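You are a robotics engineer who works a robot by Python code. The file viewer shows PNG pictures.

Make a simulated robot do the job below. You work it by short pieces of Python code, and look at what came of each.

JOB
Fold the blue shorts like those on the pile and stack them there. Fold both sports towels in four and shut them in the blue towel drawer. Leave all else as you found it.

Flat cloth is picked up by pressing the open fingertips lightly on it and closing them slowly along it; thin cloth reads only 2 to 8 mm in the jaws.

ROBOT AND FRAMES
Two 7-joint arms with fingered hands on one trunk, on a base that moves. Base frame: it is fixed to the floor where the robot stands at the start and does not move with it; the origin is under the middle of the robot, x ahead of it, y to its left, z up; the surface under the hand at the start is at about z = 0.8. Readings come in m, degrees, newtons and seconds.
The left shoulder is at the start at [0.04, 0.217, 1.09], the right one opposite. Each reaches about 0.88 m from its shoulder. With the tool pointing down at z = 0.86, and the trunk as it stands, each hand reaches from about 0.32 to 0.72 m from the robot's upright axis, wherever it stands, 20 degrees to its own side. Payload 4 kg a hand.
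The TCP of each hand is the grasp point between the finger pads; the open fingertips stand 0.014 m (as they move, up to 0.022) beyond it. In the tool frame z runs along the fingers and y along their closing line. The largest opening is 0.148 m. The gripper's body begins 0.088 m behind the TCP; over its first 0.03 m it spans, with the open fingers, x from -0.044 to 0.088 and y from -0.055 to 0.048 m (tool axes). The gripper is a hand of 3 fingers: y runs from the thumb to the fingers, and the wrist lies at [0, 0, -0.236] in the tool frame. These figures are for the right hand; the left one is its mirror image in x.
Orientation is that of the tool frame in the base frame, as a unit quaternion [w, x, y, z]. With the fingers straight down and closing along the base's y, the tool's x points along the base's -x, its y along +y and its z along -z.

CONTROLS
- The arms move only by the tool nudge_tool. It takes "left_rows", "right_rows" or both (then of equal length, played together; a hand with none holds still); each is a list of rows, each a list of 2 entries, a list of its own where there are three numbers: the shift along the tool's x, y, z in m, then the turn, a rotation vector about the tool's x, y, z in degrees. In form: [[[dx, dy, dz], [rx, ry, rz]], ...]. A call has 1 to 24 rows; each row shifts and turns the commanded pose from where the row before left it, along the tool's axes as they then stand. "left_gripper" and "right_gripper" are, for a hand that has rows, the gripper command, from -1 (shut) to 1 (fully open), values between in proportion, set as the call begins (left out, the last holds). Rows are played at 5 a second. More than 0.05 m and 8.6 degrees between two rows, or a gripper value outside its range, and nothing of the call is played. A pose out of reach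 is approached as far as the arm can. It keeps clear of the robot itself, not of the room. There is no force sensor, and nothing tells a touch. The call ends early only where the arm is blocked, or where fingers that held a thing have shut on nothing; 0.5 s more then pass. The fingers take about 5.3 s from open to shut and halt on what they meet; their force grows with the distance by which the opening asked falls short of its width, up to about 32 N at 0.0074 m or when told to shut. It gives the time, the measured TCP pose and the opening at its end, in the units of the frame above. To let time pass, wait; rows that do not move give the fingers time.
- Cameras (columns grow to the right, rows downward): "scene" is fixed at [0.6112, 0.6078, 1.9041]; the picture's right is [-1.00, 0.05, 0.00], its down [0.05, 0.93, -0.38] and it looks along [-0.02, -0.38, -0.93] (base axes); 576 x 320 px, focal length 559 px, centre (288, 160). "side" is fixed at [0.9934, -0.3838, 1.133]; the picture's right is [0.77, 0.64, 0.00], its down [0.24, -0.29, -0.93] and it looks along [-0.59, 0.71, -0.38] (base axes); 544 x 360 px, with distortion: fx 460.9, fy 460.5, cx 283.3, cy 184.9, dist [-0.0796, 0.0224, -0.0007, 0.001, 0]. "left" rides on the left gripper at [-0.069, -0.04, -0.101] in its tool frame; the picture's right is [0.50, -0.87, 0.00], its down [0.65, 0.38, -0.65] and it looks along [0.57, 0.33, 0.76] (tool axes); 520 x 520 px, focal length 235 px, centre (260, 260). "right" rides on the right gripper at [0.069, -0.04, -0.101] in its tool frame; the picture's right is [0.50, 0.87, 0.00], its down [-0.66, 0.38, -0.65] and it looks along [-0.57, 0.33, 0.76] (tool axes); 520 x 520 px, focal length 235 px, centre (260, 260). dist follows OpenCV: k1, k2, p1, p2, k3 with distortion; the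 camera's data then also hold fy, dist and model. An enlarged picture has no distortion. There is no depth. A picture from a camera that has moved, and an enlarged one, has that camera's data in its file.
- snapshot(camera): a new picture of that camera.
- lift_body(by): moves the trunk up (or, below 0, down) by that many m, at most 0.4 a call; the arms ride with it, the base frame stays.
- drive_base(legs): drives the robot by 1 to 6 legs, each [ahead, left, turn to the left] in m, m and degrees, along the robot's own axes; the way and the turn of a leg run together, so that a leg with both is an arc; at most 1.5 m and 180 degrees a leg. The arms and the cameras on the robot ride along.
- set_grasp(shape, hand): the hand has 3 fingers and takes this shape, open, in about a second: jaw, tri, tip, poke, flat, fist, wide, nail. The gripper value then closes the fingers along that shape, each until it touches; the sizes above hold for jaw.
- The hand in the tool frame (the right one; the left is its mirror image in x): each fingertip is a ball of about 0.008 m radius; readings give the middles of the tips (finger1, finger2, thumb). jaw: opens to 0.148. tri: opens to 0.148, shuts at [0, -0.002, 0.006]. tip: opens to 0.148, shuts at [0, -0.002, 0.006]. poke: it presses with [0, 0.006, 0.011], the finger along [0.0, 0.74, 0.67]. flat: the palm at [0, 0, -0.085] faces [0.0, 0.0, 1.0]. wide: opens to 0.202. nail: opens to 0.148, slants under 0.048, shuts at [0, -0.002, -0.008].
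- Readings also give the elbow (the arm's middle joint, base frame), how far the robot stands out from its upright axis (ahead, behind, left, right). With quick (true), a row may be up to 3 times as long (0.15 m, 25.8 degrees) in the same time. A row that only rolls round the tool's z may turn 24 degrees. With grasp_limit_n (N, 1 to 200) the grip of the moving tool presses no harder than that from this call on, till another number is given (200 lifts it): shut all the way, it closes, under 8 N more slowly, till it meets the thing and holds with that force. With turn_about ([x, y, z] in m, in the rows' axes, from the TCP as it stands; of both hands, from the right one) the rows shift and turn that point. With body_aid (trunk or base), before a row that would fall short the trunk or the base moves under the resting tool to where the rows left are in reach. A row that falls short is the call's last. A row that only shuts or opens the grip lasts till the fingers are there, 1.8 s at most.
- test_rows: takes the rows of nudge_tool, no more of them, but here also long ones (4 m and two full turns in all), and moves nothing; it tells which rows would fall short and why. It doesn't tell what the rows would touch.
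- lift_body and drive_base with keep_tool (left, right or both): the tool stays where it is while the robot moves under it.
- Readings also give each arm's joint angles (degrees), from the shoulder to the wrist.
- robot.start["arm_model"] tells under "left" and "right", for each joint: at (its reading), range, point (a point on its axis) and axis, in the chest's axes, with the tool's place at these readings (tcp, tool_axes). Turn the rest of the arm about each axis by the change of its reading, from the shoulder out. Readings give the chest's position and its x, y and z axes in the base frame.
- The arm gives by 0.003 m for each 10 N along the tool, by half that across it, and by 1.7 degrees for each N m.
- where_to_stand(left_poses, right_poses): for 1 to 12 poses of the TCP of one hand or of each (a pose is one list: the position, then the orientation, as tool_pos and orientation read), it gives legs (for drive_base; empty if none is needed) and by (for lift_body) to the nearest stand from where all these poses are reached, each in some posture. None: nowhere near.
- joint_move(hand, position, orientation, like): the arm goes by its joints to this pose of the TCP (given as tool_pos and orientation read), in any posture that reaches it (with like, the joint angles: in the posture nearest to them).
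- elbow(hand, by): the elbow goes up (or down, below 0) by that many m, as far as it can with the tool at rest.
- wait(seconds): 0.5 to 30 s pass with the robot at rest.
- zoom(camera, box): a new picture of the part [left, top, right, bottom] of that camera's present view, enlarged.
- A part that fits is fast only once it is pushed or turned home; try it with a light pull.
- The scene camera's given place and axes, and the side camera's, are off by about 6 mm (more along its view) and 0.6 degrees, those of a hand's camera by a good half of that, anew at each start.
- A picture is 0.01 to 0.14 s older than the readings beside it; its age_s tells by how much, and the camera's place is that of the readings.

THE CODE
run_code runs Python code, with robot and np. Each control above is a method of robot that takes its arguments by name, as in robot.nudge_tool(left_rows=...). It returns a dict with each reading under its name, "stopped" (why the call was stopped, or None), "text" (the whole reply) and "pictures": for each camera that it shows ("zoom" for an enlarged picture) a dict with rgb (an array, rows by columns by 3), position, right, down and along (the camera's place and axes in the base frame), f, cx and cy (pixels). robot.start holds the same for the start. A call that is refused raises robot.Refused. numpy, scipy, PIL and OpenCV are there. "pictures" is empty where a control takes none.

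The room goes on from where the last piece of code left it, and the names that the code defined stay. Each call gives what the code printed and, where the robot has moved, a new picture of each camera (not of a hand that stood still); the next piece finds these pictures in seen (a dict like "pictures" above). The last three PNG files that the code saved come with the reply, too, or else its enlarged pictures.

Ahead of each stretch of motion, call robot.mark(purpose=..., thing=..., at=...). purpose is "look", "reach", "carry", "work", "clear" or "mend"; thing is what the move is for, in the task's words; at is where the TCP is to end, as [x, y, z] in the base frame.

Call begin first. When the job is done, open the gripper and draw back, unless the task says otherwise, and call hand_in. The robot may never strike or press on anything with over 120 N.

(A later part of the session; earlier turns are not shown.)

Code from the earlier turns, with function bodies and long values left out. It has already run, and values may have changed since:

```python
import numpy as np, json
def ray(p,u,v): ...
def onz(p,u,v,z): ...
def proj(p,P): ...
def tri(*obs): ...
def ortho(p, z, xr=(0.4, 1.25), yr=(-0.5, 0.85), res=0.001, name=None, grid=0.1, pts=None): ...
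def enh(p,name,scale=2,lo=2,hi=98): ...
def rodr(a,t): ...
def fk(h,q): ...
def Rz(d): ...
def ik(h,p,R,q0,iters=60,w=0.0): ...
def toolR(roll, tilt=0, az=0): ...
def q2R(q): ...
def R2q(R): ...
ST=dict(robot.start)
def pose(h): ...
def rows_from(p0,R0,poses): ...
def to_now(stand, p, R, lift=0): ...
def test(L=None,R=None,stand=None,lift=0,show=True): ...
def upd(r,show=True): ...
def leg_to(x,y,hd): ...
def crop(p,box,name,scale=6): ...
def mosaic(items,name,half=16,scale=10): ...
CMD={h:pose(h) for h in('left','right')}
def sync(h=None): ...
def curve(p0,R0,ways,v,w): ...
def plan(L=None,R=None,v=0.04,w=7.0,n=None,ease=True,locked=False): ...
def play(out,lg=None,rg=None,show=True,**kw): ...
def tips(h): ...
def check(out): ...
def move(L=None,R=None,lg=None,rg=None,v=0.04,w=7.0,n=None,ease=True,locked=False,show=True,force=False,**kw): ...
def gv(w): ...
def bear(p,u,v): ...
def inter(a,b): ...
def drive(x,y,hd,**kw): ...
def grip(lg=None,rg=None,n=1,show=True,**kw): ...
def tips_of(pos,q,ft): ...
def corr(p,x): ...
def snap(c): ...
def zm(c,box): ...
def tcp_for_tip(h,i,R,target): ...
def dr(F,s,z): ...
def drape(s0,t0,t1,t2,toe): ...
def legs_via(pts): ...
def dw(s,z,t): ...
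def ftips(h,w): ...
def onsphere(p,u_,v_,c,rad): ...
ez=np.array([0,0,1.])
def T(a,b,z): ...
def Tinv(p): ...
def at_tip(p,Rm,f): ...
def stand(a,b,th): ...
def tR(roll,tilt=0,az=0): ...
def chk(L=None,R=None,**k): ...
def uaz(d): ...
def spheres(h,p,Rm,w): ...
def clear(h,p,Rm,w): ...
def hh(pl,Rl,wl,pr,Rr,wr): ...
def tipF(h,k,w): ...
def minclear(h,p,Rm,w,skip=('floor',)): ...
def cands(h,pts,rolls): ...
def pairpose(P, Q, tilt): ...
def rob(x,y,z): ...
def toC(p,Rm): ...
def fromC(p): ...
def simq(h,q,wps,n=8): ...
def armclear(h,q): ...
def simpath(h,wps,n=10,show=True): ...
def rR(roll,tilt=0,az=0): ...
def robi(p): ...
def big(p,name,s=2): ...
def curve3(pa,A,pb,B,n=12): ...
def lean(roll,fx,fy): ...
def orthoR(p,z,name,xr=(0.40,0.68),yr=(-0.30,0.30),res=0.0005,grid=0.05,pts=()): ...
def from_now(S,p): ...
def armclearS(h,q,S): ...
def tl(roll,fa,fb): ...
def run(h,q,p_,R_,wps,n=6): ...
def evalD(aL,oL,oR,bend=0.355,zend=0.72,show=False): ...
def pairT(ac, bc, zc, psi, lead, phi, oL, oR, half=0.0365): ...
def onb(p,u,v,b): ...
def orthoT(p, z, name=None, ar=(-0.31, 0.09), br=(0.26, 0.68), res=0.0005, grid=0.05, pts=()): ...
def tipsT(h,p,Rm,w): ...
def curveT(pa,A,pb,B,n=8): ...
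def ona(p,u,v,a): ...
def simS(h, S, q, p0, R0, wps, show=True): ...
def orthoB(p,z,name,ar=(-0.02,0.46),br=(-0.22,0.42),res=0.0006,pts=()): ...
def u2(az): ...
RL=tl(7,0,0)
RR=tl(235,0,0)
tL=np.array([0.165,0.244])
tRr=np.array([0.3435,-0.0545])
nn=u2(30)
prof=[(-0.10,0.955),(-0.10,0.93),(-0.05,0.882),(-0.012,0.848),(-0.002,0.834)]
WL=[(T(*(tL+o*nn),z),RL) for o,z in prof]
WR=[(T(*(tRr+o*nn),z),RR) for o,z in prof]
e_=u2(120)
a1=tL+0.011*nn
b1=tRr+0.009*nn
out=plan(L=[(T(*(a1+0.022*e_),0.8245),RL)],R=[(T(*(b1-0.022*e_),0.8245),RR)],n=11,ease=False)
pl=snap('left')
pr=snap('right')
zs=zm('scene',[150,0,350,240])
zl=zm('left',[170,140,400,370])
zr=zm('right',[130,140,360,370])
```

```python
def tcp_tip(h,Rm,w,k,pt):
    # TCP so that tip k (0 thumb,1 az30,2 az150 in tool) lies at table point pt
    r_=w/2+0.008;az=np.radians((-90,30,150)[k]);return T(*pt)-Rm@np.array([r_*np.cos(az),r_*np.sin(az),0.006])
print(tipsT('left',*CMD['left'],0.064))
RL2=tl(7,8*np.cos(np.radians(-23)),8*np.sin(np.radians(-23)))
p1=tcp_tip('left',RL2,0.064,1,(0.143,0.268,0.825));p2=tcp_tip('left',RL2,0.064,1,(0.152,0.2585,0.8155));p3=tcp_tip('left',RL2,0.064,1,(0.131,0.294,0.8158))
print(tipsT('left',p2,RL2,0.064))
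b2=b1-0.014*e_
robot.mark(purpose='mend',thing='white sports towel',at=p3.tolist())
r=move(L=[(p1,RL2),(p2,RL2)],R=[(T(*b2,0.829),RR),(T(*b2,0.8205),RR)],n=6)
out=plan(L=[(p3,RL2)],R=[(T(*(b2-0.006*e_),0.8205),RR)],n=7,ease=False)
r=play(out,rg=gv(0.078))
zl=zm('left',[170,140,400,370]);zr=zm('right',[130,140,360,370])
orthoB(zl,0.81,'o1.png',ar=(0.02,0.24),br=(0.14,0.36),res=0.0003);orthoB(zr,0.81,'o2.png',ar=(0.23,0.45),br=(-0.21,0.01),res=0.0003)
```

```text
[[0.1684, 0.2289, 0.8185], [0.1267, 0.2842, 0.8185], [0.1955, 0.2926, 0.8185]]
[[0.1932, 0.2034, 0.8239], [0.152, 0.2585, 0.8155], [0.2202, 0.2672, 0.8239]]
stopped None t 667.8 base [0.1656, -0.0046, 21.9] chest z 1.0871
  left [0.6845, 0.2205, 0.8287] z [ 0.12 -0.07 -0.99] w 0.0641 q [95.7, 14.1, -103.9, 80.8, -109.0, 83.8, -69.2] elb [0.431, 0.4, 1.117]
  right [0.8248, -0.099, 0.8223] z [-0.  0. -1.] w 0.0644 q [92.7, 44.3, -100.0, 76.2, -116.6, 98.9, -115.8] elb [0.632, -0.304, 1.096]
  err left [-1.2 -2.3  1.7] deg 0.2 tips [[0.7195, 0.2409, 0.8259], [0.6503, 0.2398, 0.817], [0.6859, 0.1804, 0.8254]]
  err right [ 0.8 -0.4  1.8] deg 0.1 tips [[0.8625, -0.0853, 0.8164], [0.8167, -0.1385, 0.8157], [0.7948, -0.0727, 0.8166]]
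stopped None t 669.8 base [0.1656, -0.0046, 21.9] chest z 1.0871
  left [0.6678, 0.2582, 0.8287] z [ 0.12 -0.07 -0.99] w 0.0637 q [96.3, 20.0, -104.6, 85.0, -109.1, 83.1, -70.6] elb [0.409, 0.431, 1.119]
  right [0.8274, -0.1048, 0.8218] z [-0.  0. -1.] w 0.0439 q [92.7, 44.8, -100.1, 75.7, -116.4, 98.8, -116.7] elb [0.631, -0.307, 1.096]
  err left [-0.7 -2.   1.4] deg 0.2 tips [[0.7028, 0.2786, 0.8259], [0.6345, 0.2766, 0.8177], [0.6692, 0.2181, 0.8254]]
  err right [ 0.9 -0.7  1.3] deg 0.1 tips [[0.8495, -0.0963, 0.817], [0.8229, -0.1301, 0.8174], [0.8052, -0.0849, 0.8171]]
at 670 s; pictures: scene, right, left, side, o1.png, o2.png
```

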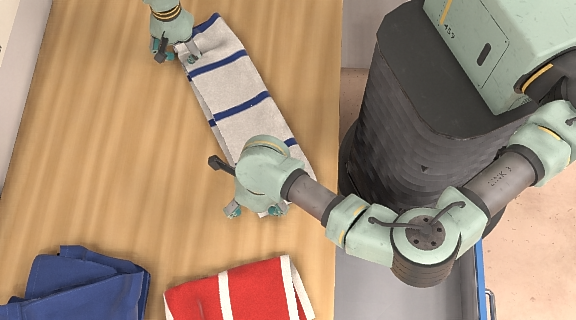

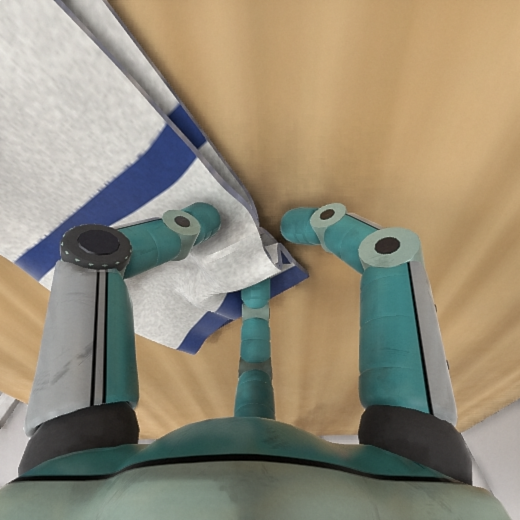

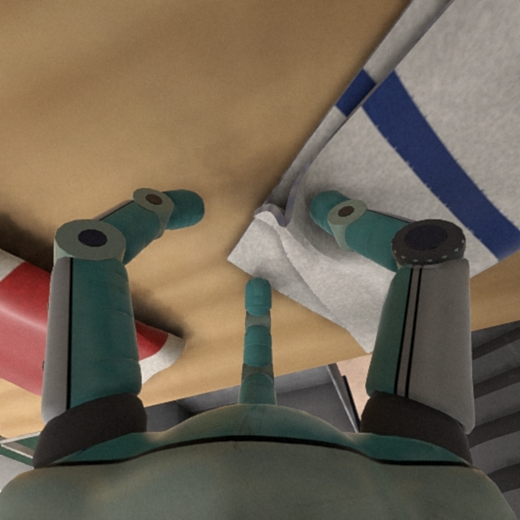

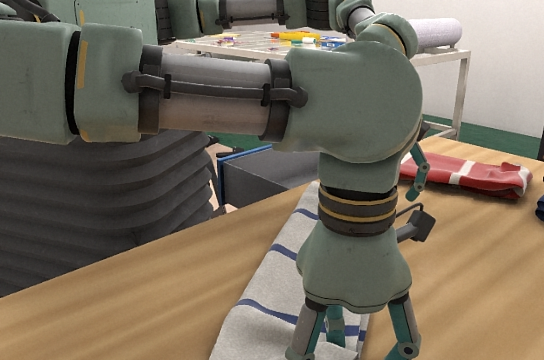

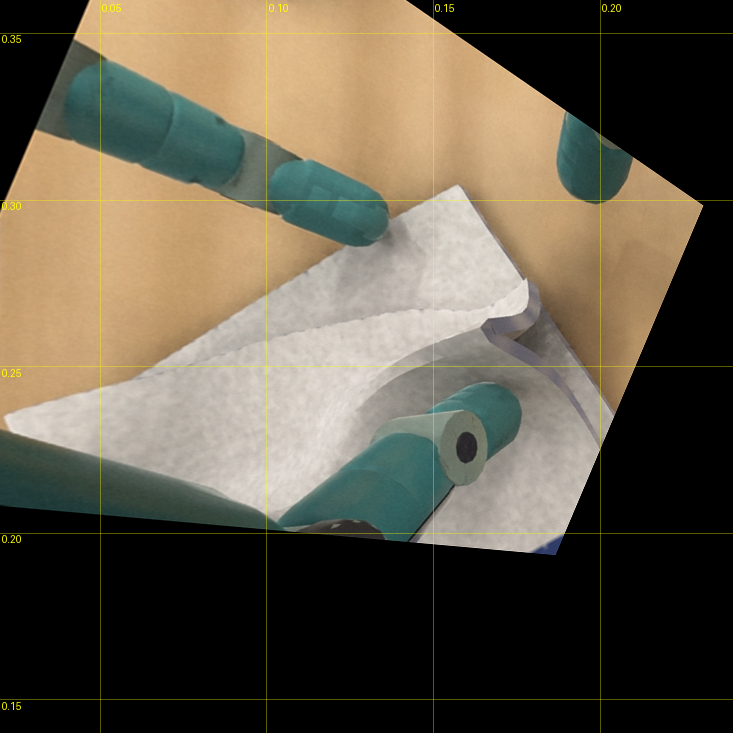

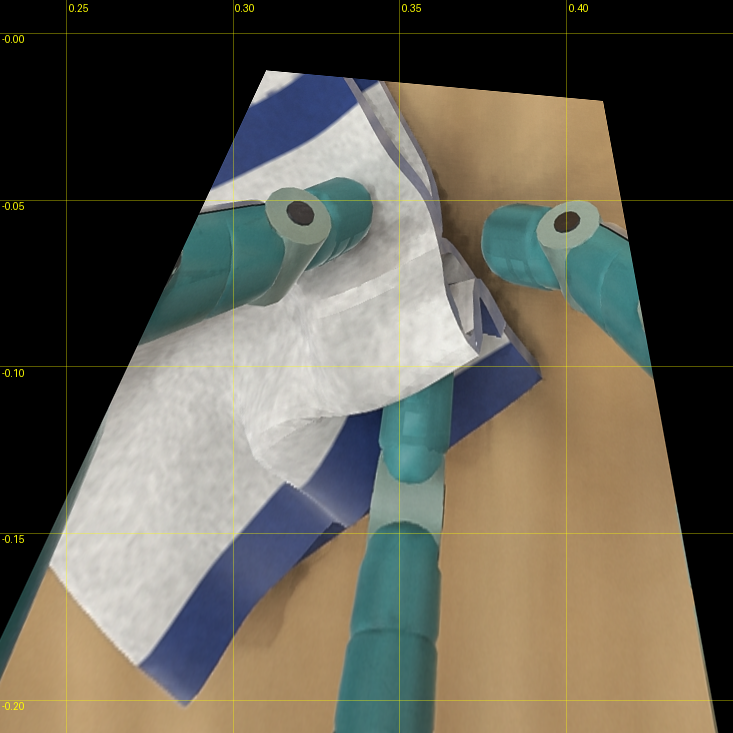

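```python
print(r['text'][:2500]);print(gv(0.078),gv(0.064),ST['right_fingertips'],ST['right_shape'])
pl=snap('left');pr=snap('right');big(pr,'r.png',2);big(zl,'l.png',2)
```

```text
t: 669.8
left_tool_pos: [0.6678, 0.2582, 0.8287]
left_orientation: [0.061, -0.011, 0.997, -0.034]
left_width: 0.0637
left_shape: jaw
left_fingertips: [[-0.0349, 0.0199, 0.0057], [0.0339, 0.0197, 0.0056], [0.0001, -0.0398, 0.0061]]
left_joint angles: [96.3, 20.0, -104.6, 85.0, -109.1, 83.1, -70.6]
left_elbow: [0.409, 0.431, 1.119]
right_tool_pos: [0.8274, -0.1048, 0.8218]
right_orientation: [-0.001, 0.91, 0.415, 0.0]
right_width: 0.0439
right_shape: jaw
right_fingertips: [[0.0209, 0.0111, 0.0048], [-0.0221, 0.0132, 0.0044], [0.0005, -0.0298, 0.0048]]
right_joint angles: [92.7, 44.8, -100.1, 75.7, -116.4, 98.8, -116.7]
right_elbow: [0.631, -0.307, 1.096]
left joints allow a turn about the tool's z of: [100.0, -270.0]
right joints allow a turn about the tool's z of: [310.0, -50.0]
trunk travel left (down, up): [-0.258, 0.248]
robot x, y, heading: [0.1656, -0.0046, 21.9]
stands out: [0.64, 0.28, 0.38, 0.52]
chest position: [0.1696, -0.0061, 1.0871]
chest axes: [[0.9267, 0.3757, -0.0051], [-0.3757, 0.9267, 0.0008], [0.0051, 0.0012, 1.0]]
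0.05405405405405417 -0.1351351351351351 [[0.0209, 0.0111, 0.0048], [-0.0221, 0.0132, 0.0044], [0.0005, -0.0298, 0.0048]] jaw
at 670 s; pictures: r.png, l.png
```

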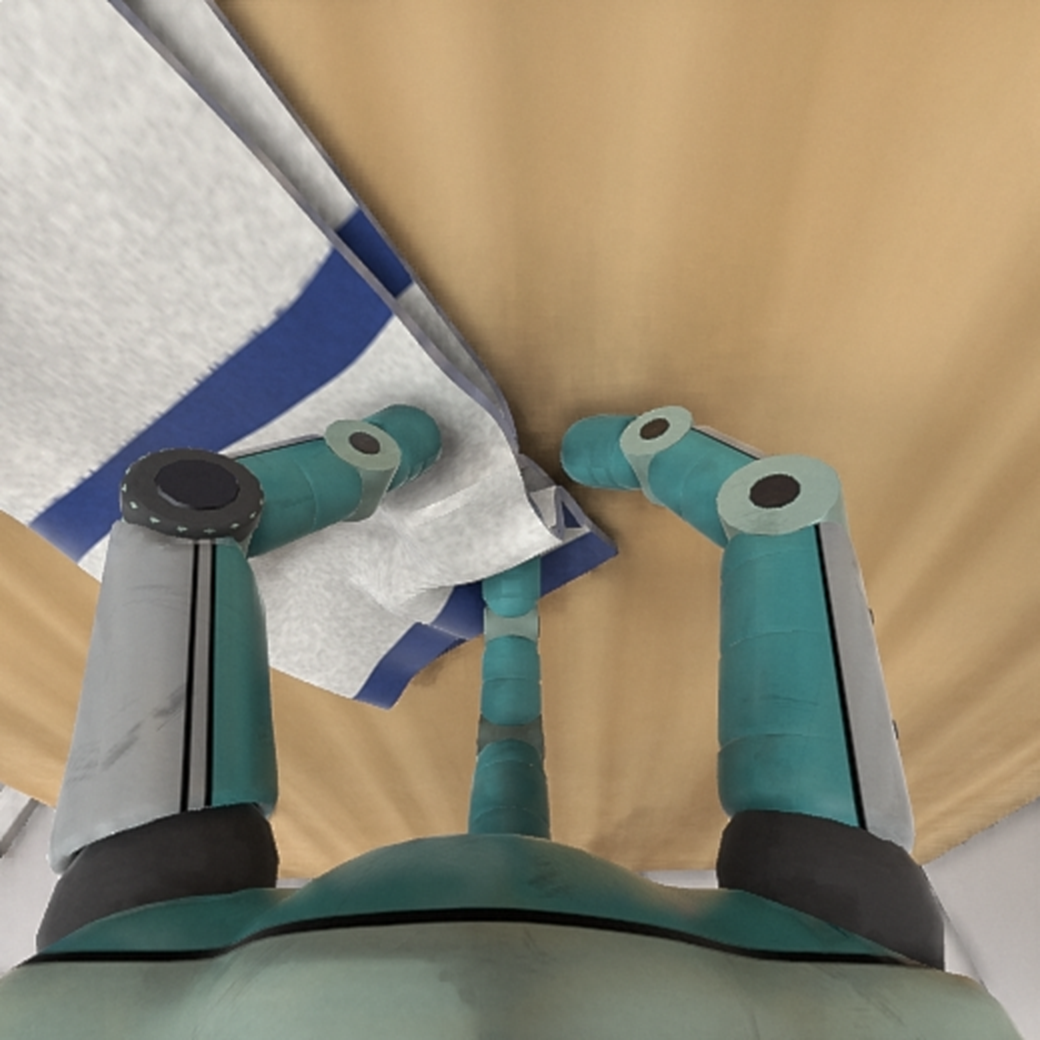

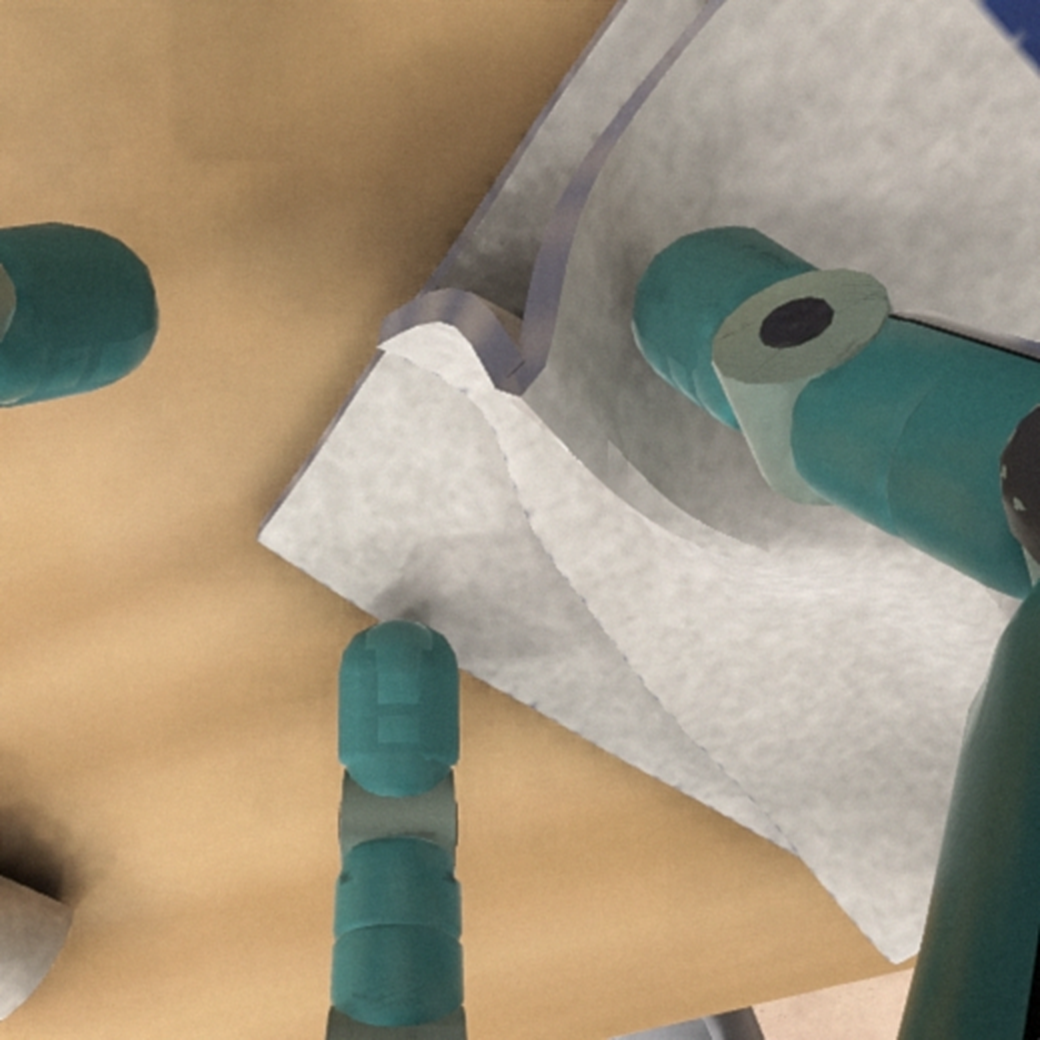

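```python
out=plan(R=[(T(*(b2-0.012*e_),0.821),RR)],n=7,ease=False)
r=play(out,rg=gv(0.068))
zr=zm('right',[130,140,360,370]);orthoB(zr,0.81,'o2.png',ar=(0.23,0.45),br=(-0.21,0.01),res=0.0003)
```

```text
stopped None t 672.4 base [0.1656, -0.0046, 21.9] chest z 1.0871
  left [0.6678, 0.2579, 0.8288] z [ 0.12 -0.07 -0.99] w 0.0637 q [96.3, 20.0, -104.6, 85.0, -109.0, 83.2, -70.6] elb [0.409, 0.431, 1.119]
  right [0.8293, -0.11, 0.8224] z [-0.  0. -1.] w 0.041 q [92.8, 45.3, -100.2, 75.4, -116.3, 98.8, -117.5] elb [0.63, -0.31, 1.096]
  err right [ 0.4 -0.4  1.4] deg 0.1 tips [[0.8537, -0.1006, 0.8178], [0.8243, -0.1362, 0.8173], [0.8086, -0.0924, 0.8163]]
at 672 s; pictures: scene, right, side, o2.png
```

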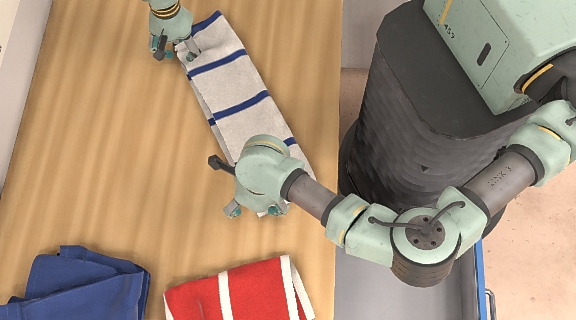

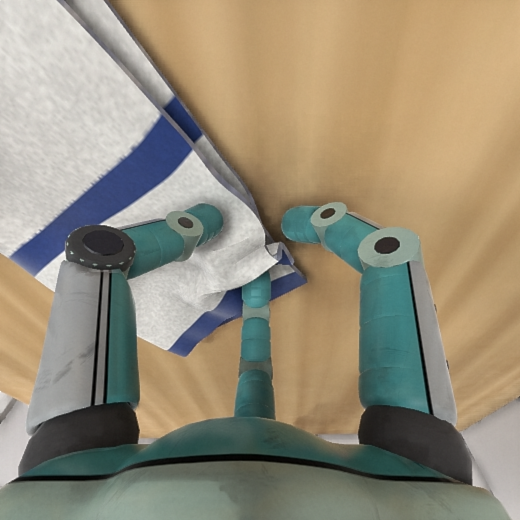

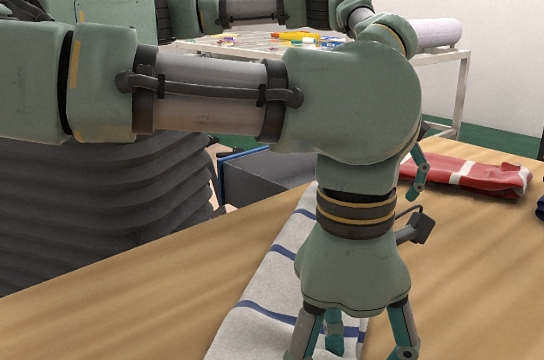

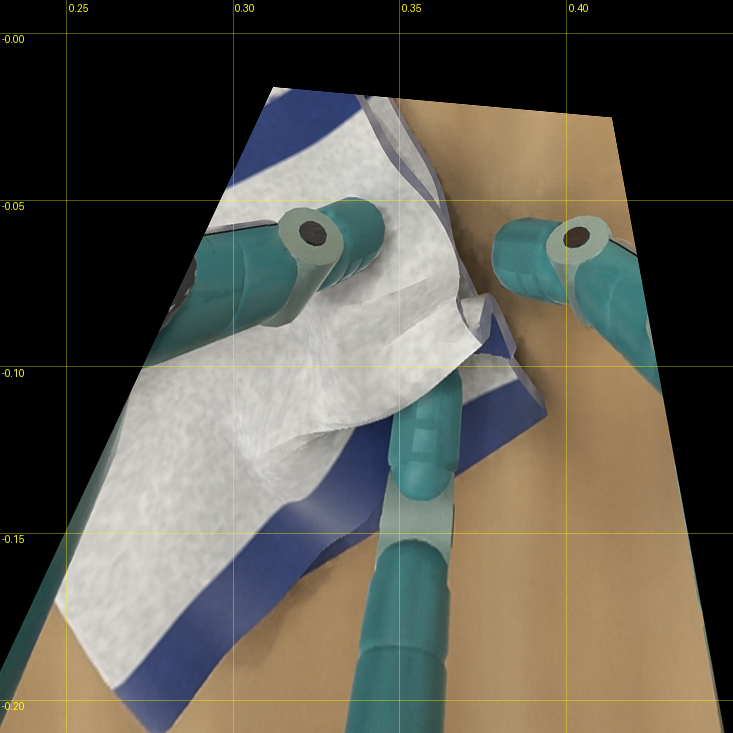

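```python
robot.mark(purpose='mend',thing='white sports towel',at=T(0.33,-0.12,0.86).tolist())
RLe=tl(30,0,0);RRe=tl(210,0,0)
r=move(L=[(CMD['left'][0]+0.02*ez,RL2),(T(0.115,0.245,0.865),RLe)],R=[(T(*(b2-0.024*e_),0.84),RR),(T(0.325,-0.125,0.865),RRe)],v=0.016,w=5,lg=gv(0.071),rg=gv(0.071))
pl=snap('left');pr=snap('right')
orthoB(pl,0.81,'o1.png',ar=(0.0,0.24),br=(0.12,0.36),res=0.0003);orthoB(pr,0.81,'o2.png',ar=(0.2,0.44),br=(-0.23,0.01),res=0.0003)
```

```text
stopped None t 674.4 base [0.1656, -0.0046, 21.9] chest z 1.0871
  left [0.6124, 0.2295, 0.867] z [-0.  0. -1.] w 0.0706 q [101.7, 18.5, -104.3, 93.4, -107.9, 94.5, -43.7] elb [0.411, 0.421, 1.153]
  right [0.7848, -0.1588, 0.8665] z [ 0. -0. -1.] w 0.0702 q [98.0, 56.1, -98.9, 90.8, -119.5, 105.9, -91.4] elb [0.6001, -0.374, 1.115]
  err left [-1.2 -2.4  2. ] deg 0.2 tips [[0.6384, 0.2649, 0.8611], [0.5684, 0.2335, 0.8606], [0.6301, 0.1894, 0.8608]]
  err right [ 0.4 -1.1  1.5] deg 0.2 tips [[0.8266, -0.1642, 0.86], [0.7588, -0.193, 0.8605], [0.7671, -0.1203, 0.8609]]
at 674 s; pictures: scene, right, left, side, o1.png, o2.png
```

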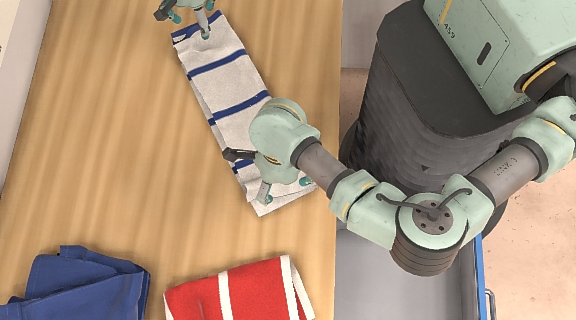

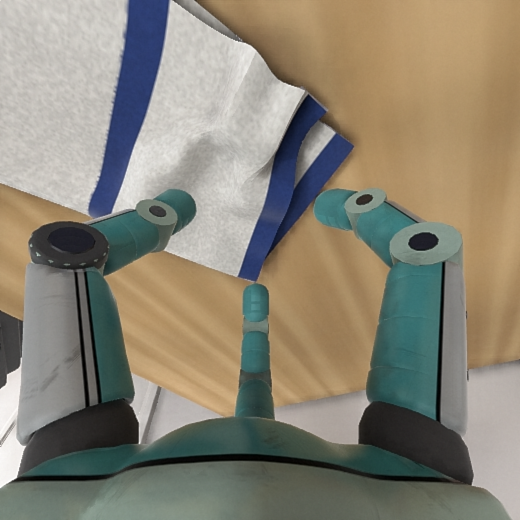

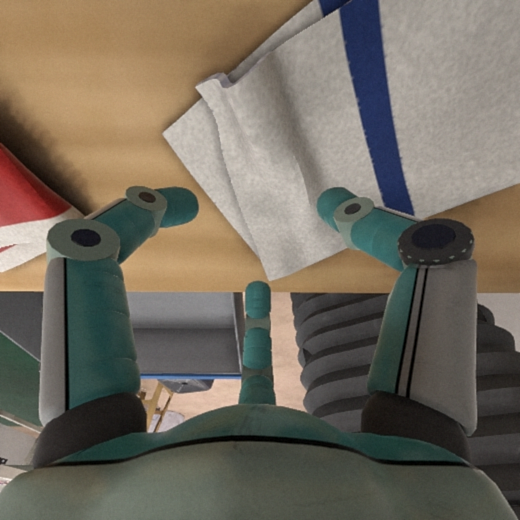

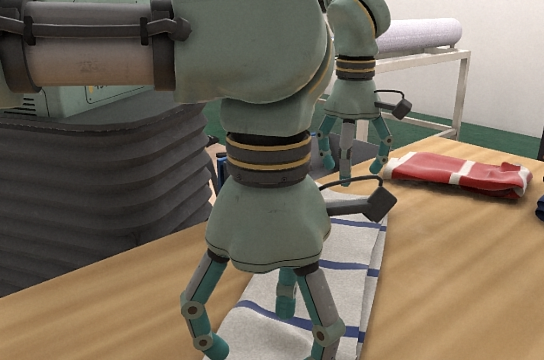

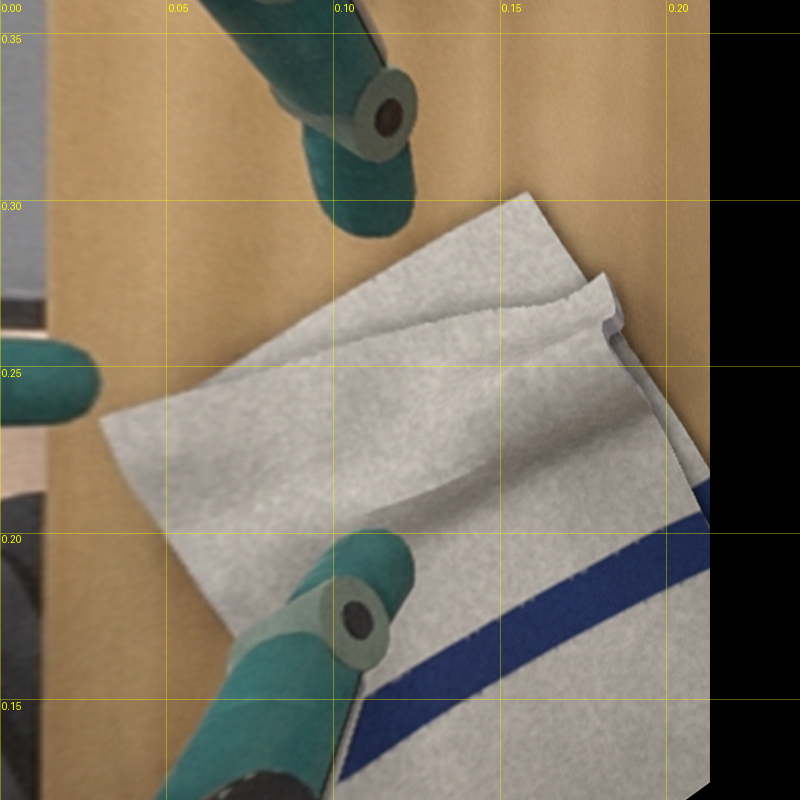

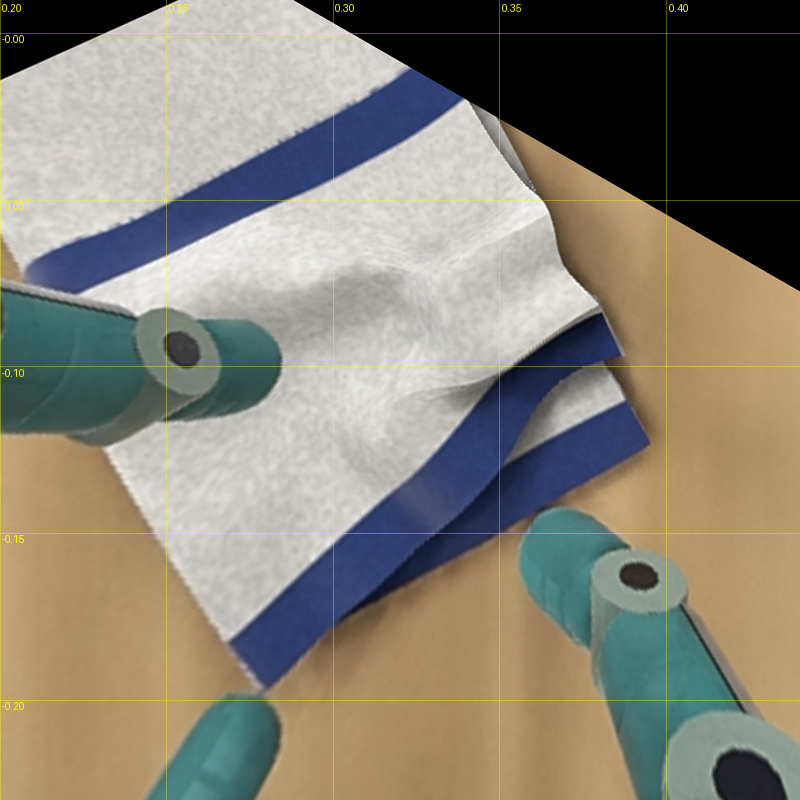

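```python
TH=58;S58=stand(-0.306,-0.042,TH)
RLe=tl(30,*(5*u2(-60)));RRe=tl(210,*(5*u2(120)))
eL=np.array([0.108,0.251]);eR=np.array([0.328,-0.140])
eL2=eL+0.028*u2(-60);eR2=eR+0.028*u2(120)
print(tipsT('left',T(*eL,0.818),RLe,0.071),tipsT('right',T(*eR,0.818),RRe,0.071))
def preimg(S,w): return to_now(S,*w)
A=-0.122
HL=(T(A,0.60,1.0),tl(0,0,0));HR=(T(A,0.36,1.0),tl(180,0,8))
pL_=preimg(S58,HL);pR_=preimg(S58,HR);print(Tinv(pL_[0]),Tinv(pR_[0]))
WL=[(T(*eL,0.818),RLe),(T(*eL2,0.8205),RLe),(T(0.135,0.215,0.89),tl(25,3,-5)),(T(0.15,0.29,0.98),tl(0,0,0)),pL_]
WR=[(T(*eR,0.818),RRe),(T(*eR2,0.8205),RRe),(T(0.285,-0.07,0.89),tl(205,-4,7)),(T(0.17,0.03,0.98),tl(180,0,8)),pR_]
print(simpath('left',WL),simpath('right',WR))
print([hh(*a,0.012,*b,0.012)[0] for a,b in zip(WL,WR)],[round(float(np.linalg.norm(a[0]-b[0])),3) for a,b in zip(WL,WR)])
qL=run('left',np.array(ST['left_joint angles']),*CMD['left'],WL)[0][-1];qR=run('right',np.array(ST['right_joint angles']),*CMD['right'],WR)[0][-1]
DR=[(T(A,0.365,0.85),tl(180,0,10)),(T(A,0.365,0.70),tl(180,0,14)),(T(A,0.35,0.80),tl(180,0,5)),(T(0.02,0.28,0.93),tl(180,-10,5)),(T(0.15,0.2,0.97),tl(170,0,0))]
DL=[(T(A,0.59,0.93),tl(0,0,0)),(T(A,0.57,0.885),tl(0,0,0)),(T(A,0.50,0.86),tl(0,0,5)),(T(A,0.41,0.79),tl(0,0,10)),(T(A,0.365,0.715),tl(0,0,14))]
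simS('right',S58,qR,*HR,DR);simS('left',S58,qL,*HL,DL)
print([round(minclear('right',*w,0.05),3) for w in DR],[round(minclear('left',*w,0.05),3) for w in DL],hh(*DL[1],0.012,*DR[1],0.05))
```

```text
[[0.1299, 0.213, 0.8158], [0.0648, 0.2505, 0.8101], [0.1301, 0.2881, 0.8101]] [[0.3061, -0.102, 0.8158], [0.3712, -0.1395, 0.8101], [0.3059, -0.1771, 0.8101]]
[0.17567187 0.4260319  1.        ] [0.05494708 0.21860595 1.        ]
   left [95.0, 23.0, -104.0, 95.0, -110.0, 87.0, -42.0] 0.0001 elbow [-0.12, 0.434, 1.11]
   left [95.0, 19.0, -103.0, 93.0, -110.0, 87.0, -41.0] 0.0001 elbow [-0.102, 0.415, 1.11]
   left [101.0, 17.0, -100.0, 90.0, -105.0, 92.0, -49.0] 0.0003 elbow [-0.099, 0.404, 1.153]
   left [113.0, 16.0, -107.0, 75.0, -99.0, 105.0, -96.0] 0.0001 elbow [-0.111, 0.389, 1.22]
   left [112.0, 14.0, -117.0, 42.0, -97.0, 113.0, -161.0] 0.0003 elbow [-0.099, 0.381, 1.21]
  min clear {'table': 0.193, 'front': 0.293, 'near': 0.228, 'far': 0.337, 'wall': 0.73}
   right [90.0, 58.0, -97.0, 87.0, -115.0, 98.0, -94.0] 0.0002 elbow [0.162, -0.372, 1.084]
   right [90.0, 56.0, -96.0, 90.0, -116.0, 98.0, -89.0] 0.0001 elbow [0.166, -0.362, 1.084]
   right [96.0, 54.0, -93.0, 94.0, -113.0, 105.0, -80.0] 0.0001 elbow [0.172, -0.346, 1.111]
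   right [102.0, 42.0, -83.0, 111.0, -115.0, 114.0, -28.0] 0.0 elbow [0.187, -0.275, 1.152]
   right [103.0, 7.0, -79.0, 97.0, -123.0, 120.0, 19.0] 0.0 elbow [0.151, -0.058, 1.174]
  min clear {'table': 0.193, 'front': 0.507, 'near': 0.415, 'far': 0.594, 'wall': 0.115}
0.193 0.115
[0.338, 0.282, 0.215, 0.147, 0.126] [0.449, 0.393, 0.322, 0.261, 0.24]
   right [-0.122, 0.365, 0.85] [86.0, 8.0, -87.0, 103.0, -137.0, 108.0, 28.0] clr 0.197
   right [-0.122, 0.365, 0.7] [70.0, 9.0, -95.0, 100.0, -152.0, 95.0, 34.0] clr 0.091
   right [-0.122, 0.35, 0.8] [82.0, 8.0, -90.0, 101.0, -137.0, 107.0, 28.0] clr 0.167
   right [0.02, 0.28, 0.93] [91.0, 35.0, -78.0, 110.0, -117.0, 112.0, 8.0] clr 0.232
   right [0.15, 0.2, 0.97] [104.0, 50.0, -87.0, 109.0, -120.0, 124.0, -5.0] clr 0.283
   em 0.0001
   left [-0.122, 0.59, 0.93] [106.0, 18.0, -114.0, 54.0, -98.0, 103.0, -149.0] clr 0.326
   left [-0.122, 0.57, 0.885] [103.0, 21.0, -112.0, 63.0, -100.0, 96.0, -139.0] clr 0.283
   left [-0.122, 0.5, 0.86] [104.0, 24.0, -112.0, 87.0, -108.0, 90.0, -114.0] clr 0.259
   left [-0.122, 0.41, 0.79] [98.0, 20.0, -114.0, 106.0, -123.0, 86.0, -86.0] clr 0.194
   left [-0.122, 0.365, 0.715] [90.0, 14.0, -119.0, 109.0, -136.0, 86.0, -71.0] clr 0.119
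   em 0.0003
[0.087, 0.019, 0.049, 0.109, 0.155] [0.146, 0.113, 0.097, 0.067, 0.01] (0.146, 'kn', 'wrist')
at 674 s; pictures: none, as the robot has not moved
```

```python
robot.mark(purpose='reach',thing='white sports towel',at=WL[0][0].tolist())
r=move(L=[(T(*eL,0.835),RLe),WL[0]],R=[(T(*eR,0.835),RRe),WR[0]],v=0.012)
pl=snap('left');pr=snap('right');big(pl,'l.png',1);big(pr,'r.png',1)
out=plan(L=[WL[1]],R=[WR[1]],n=11,ease=False)
for h in out: out[h]+=[out[h][-1]]*3
r=play(out,lg=-0.97,rg=-0.97,grasp_limit_n=20)
pl=snap('left');pr=snap('right');big(pl,'l.png',2);big(pr,'r.png',2)
```

```text
stopped None t 676.2 base [0.1656, -0.0046, 21.9] chest z 1.0872
  left [0.606, 0.2366, 0.8204] z [ 0.04 -0.08 -1.  ] w 0.0709 q [95.4, 23.1, -103.5, 96.8, -110.7, 87.0, -40.8] elb [0.397, 0.446, 1.113]
  right [0.7864, -0.1743, 0.8201] z [-0.03  0.08 -1.  ] w 0.0702 q [90.6, 59.1, -96.5, 88.0, -115.0, 97.8, -93.7] elb [0.592, -0.389, 1.087]
  err left [-1.2 -2.   2.4] deg 0.2 tips [[0.631, 0.2717, 0.8134], [0.5622, 0.24, 0.8121], [0.6239, 0.1961, 0.8181]]
  err right [ 0.5 -1.3  2.1] deg 0.3 tips [[0.8298, -0.1784, 0.8129], [0.7618, -0.2079, 0.8123], [0.7686, -0.1355, 0.8183]]
stopped None t 679.3 base [0.1656, -0.0046, 21.9] chest z 1.0871
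  left [0.618, 0.2097, 0.8232] z [ 0.04 -0.08 -1.  ] w 0.0043 q [95.2, 18.9, -102.8, 94.3, -110.4, 87.4, -39.4] elb [0.414, 0.426, 1.114]
  right [0.775, -0.148, 0.8218] z [-0.03  0.08 -1.  ] w 0.0079 q [90.4, 57.3, -95.8, 91.1, -115.6, 98.0, -88.8] elb [0.598, -0.38, 1.087]
  err left [-0.7 -3.3  2.7] deg 0.2 tips [[0.6248, 0.2202, 0.8168], [0.6047, 0.2125, 0.8163], [0.622, 0.2026, 0.8181]]
  err right [ 0.6 -0.6  1.3] deg 0.3 tips [[0.7894, -0.1511, 0.8148], [0.7661, -0.16, 0.8148], [0.7708, -0.1391, 0.8168]]
at 679 s; pictures: scene, right, left, side, l.png, r.png
```

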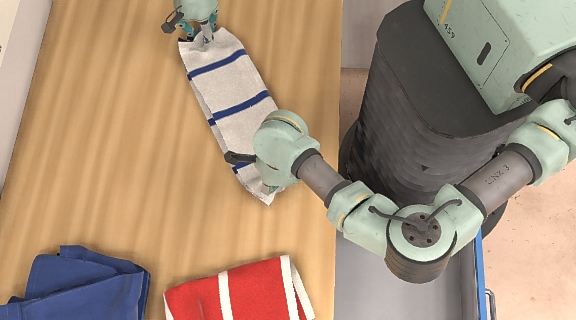

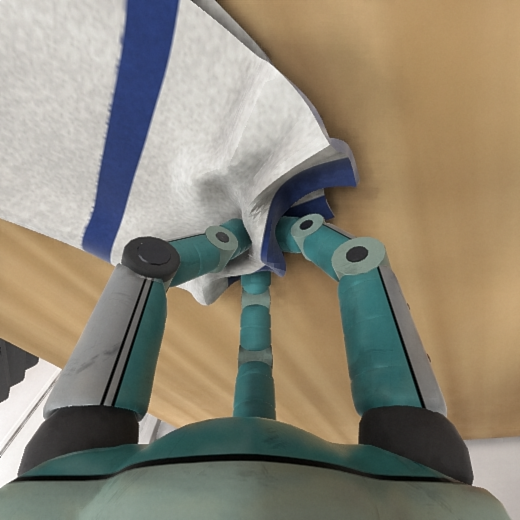

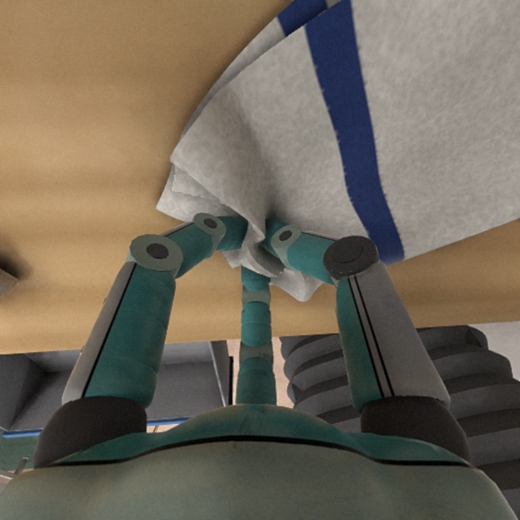

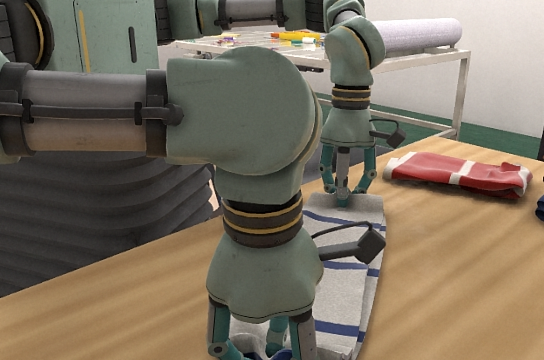

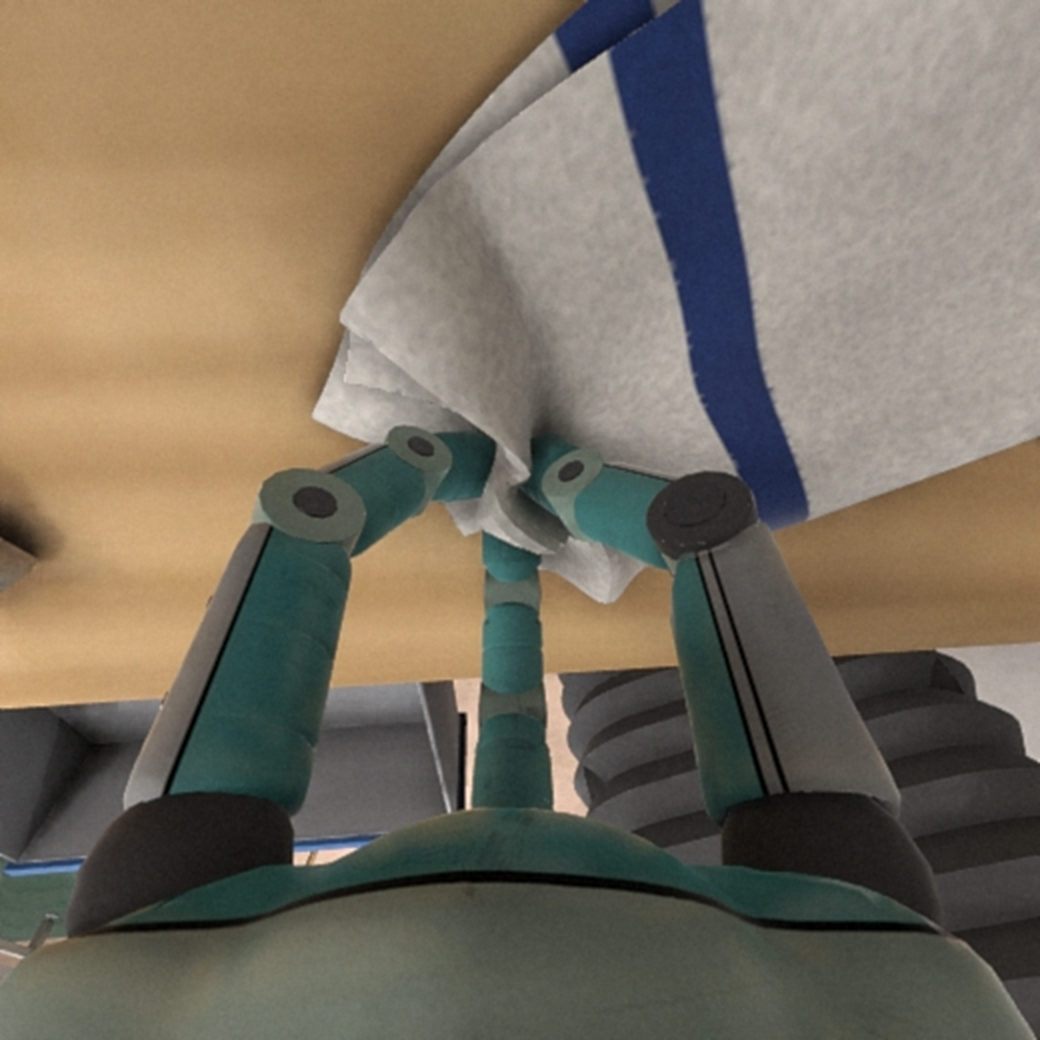

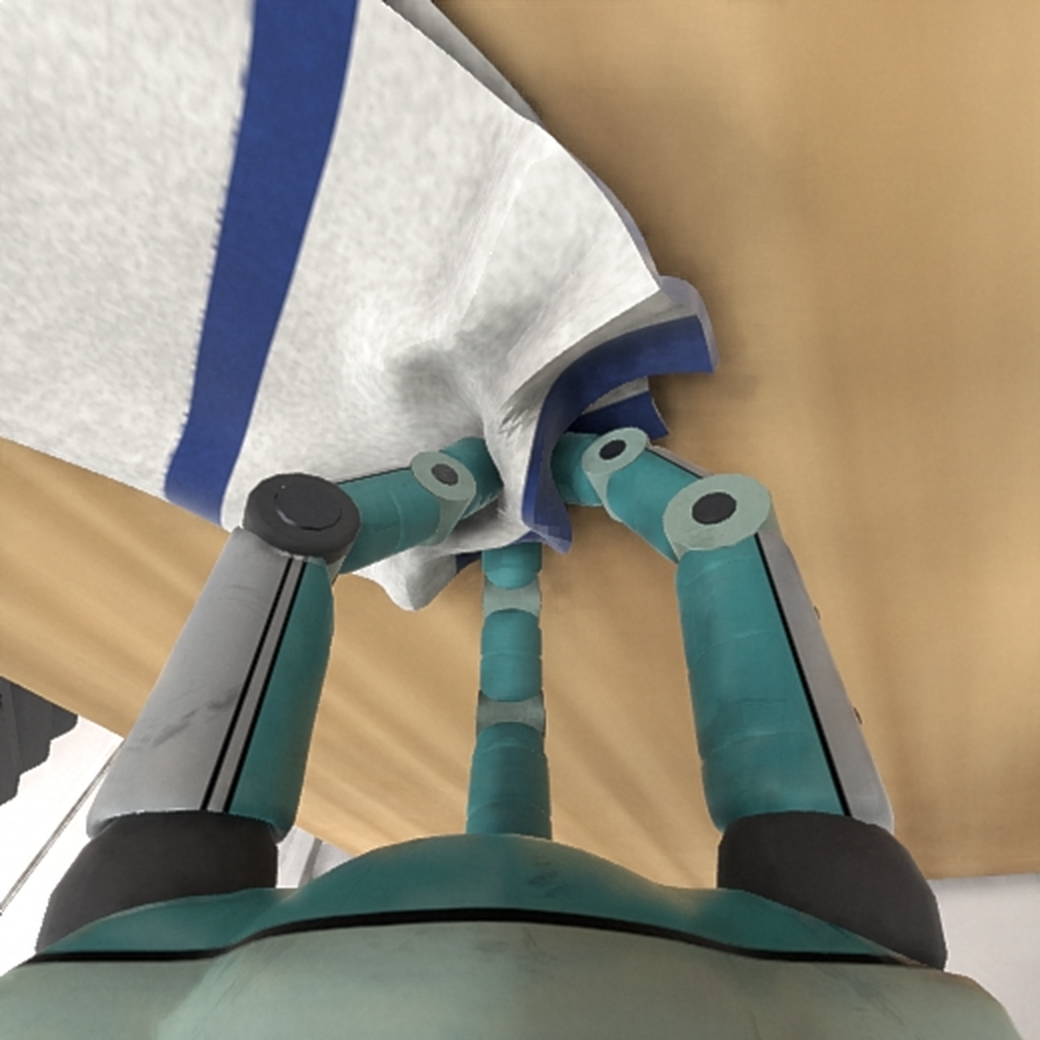

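```python
robot.mark(purpose='carry',thing='white sports towel',at=pR_[0].tolist())
r=move(L=[(T(0.125,0.223,0.845),RLe),(T(0.133,0.213,0.89),tl(28,3,-5))],R=[(T(0.308,-0.105,0.845),RRe),(T(0.295,-0.08,0.89),tl(208,-4,7))],v=0.014,locked=True)
pl=snap('left');pr=snap('right');big(pl,'l.png',2);big(pr,'r.png',2);z3=zm('side',[190,150,460,360]);big(z3,'z3.png',2)
```

```text
stopped None t 681.2 base [0.1656, -0.0046, 21.9] chest z 1.0871
  left [0.6277, 0.1953, 0.8914] z [ 0.04 -0.09 -1.  ] w 0.004 q [101.9, 16.9, -100.1, 91.8, -105.2, 92.7, -44.4] elb [0.416, 0.413, 1.156]
  right [0.7596, -0.1106, 0.8916] z [-0.06  0.13 -0.99] w 0.0079 q [97.3, 55.0, -93.5, 93.1, -112.7, 105.8, -85.6] elb [0.604, -0.367, 1.1159]
  err left [-0.5 -2.9  1.4] deg 0.3 tips [[0.6349, 0.2055, 0.8849], [0.6145, 0.1985, 0.8844], [0.6314, 0.188, 0.8864]]
  err right [ 0.4 -0.7  1.6] deg 0.2 tips [[0.7729, -0.1141, 0.8846], [0.75, -0.122, 0.8843], [0.7556, -0.1013, 0.8871]]
at 681 s; pictures: scene, right, left, side, l.png, r.png, z3.png
```

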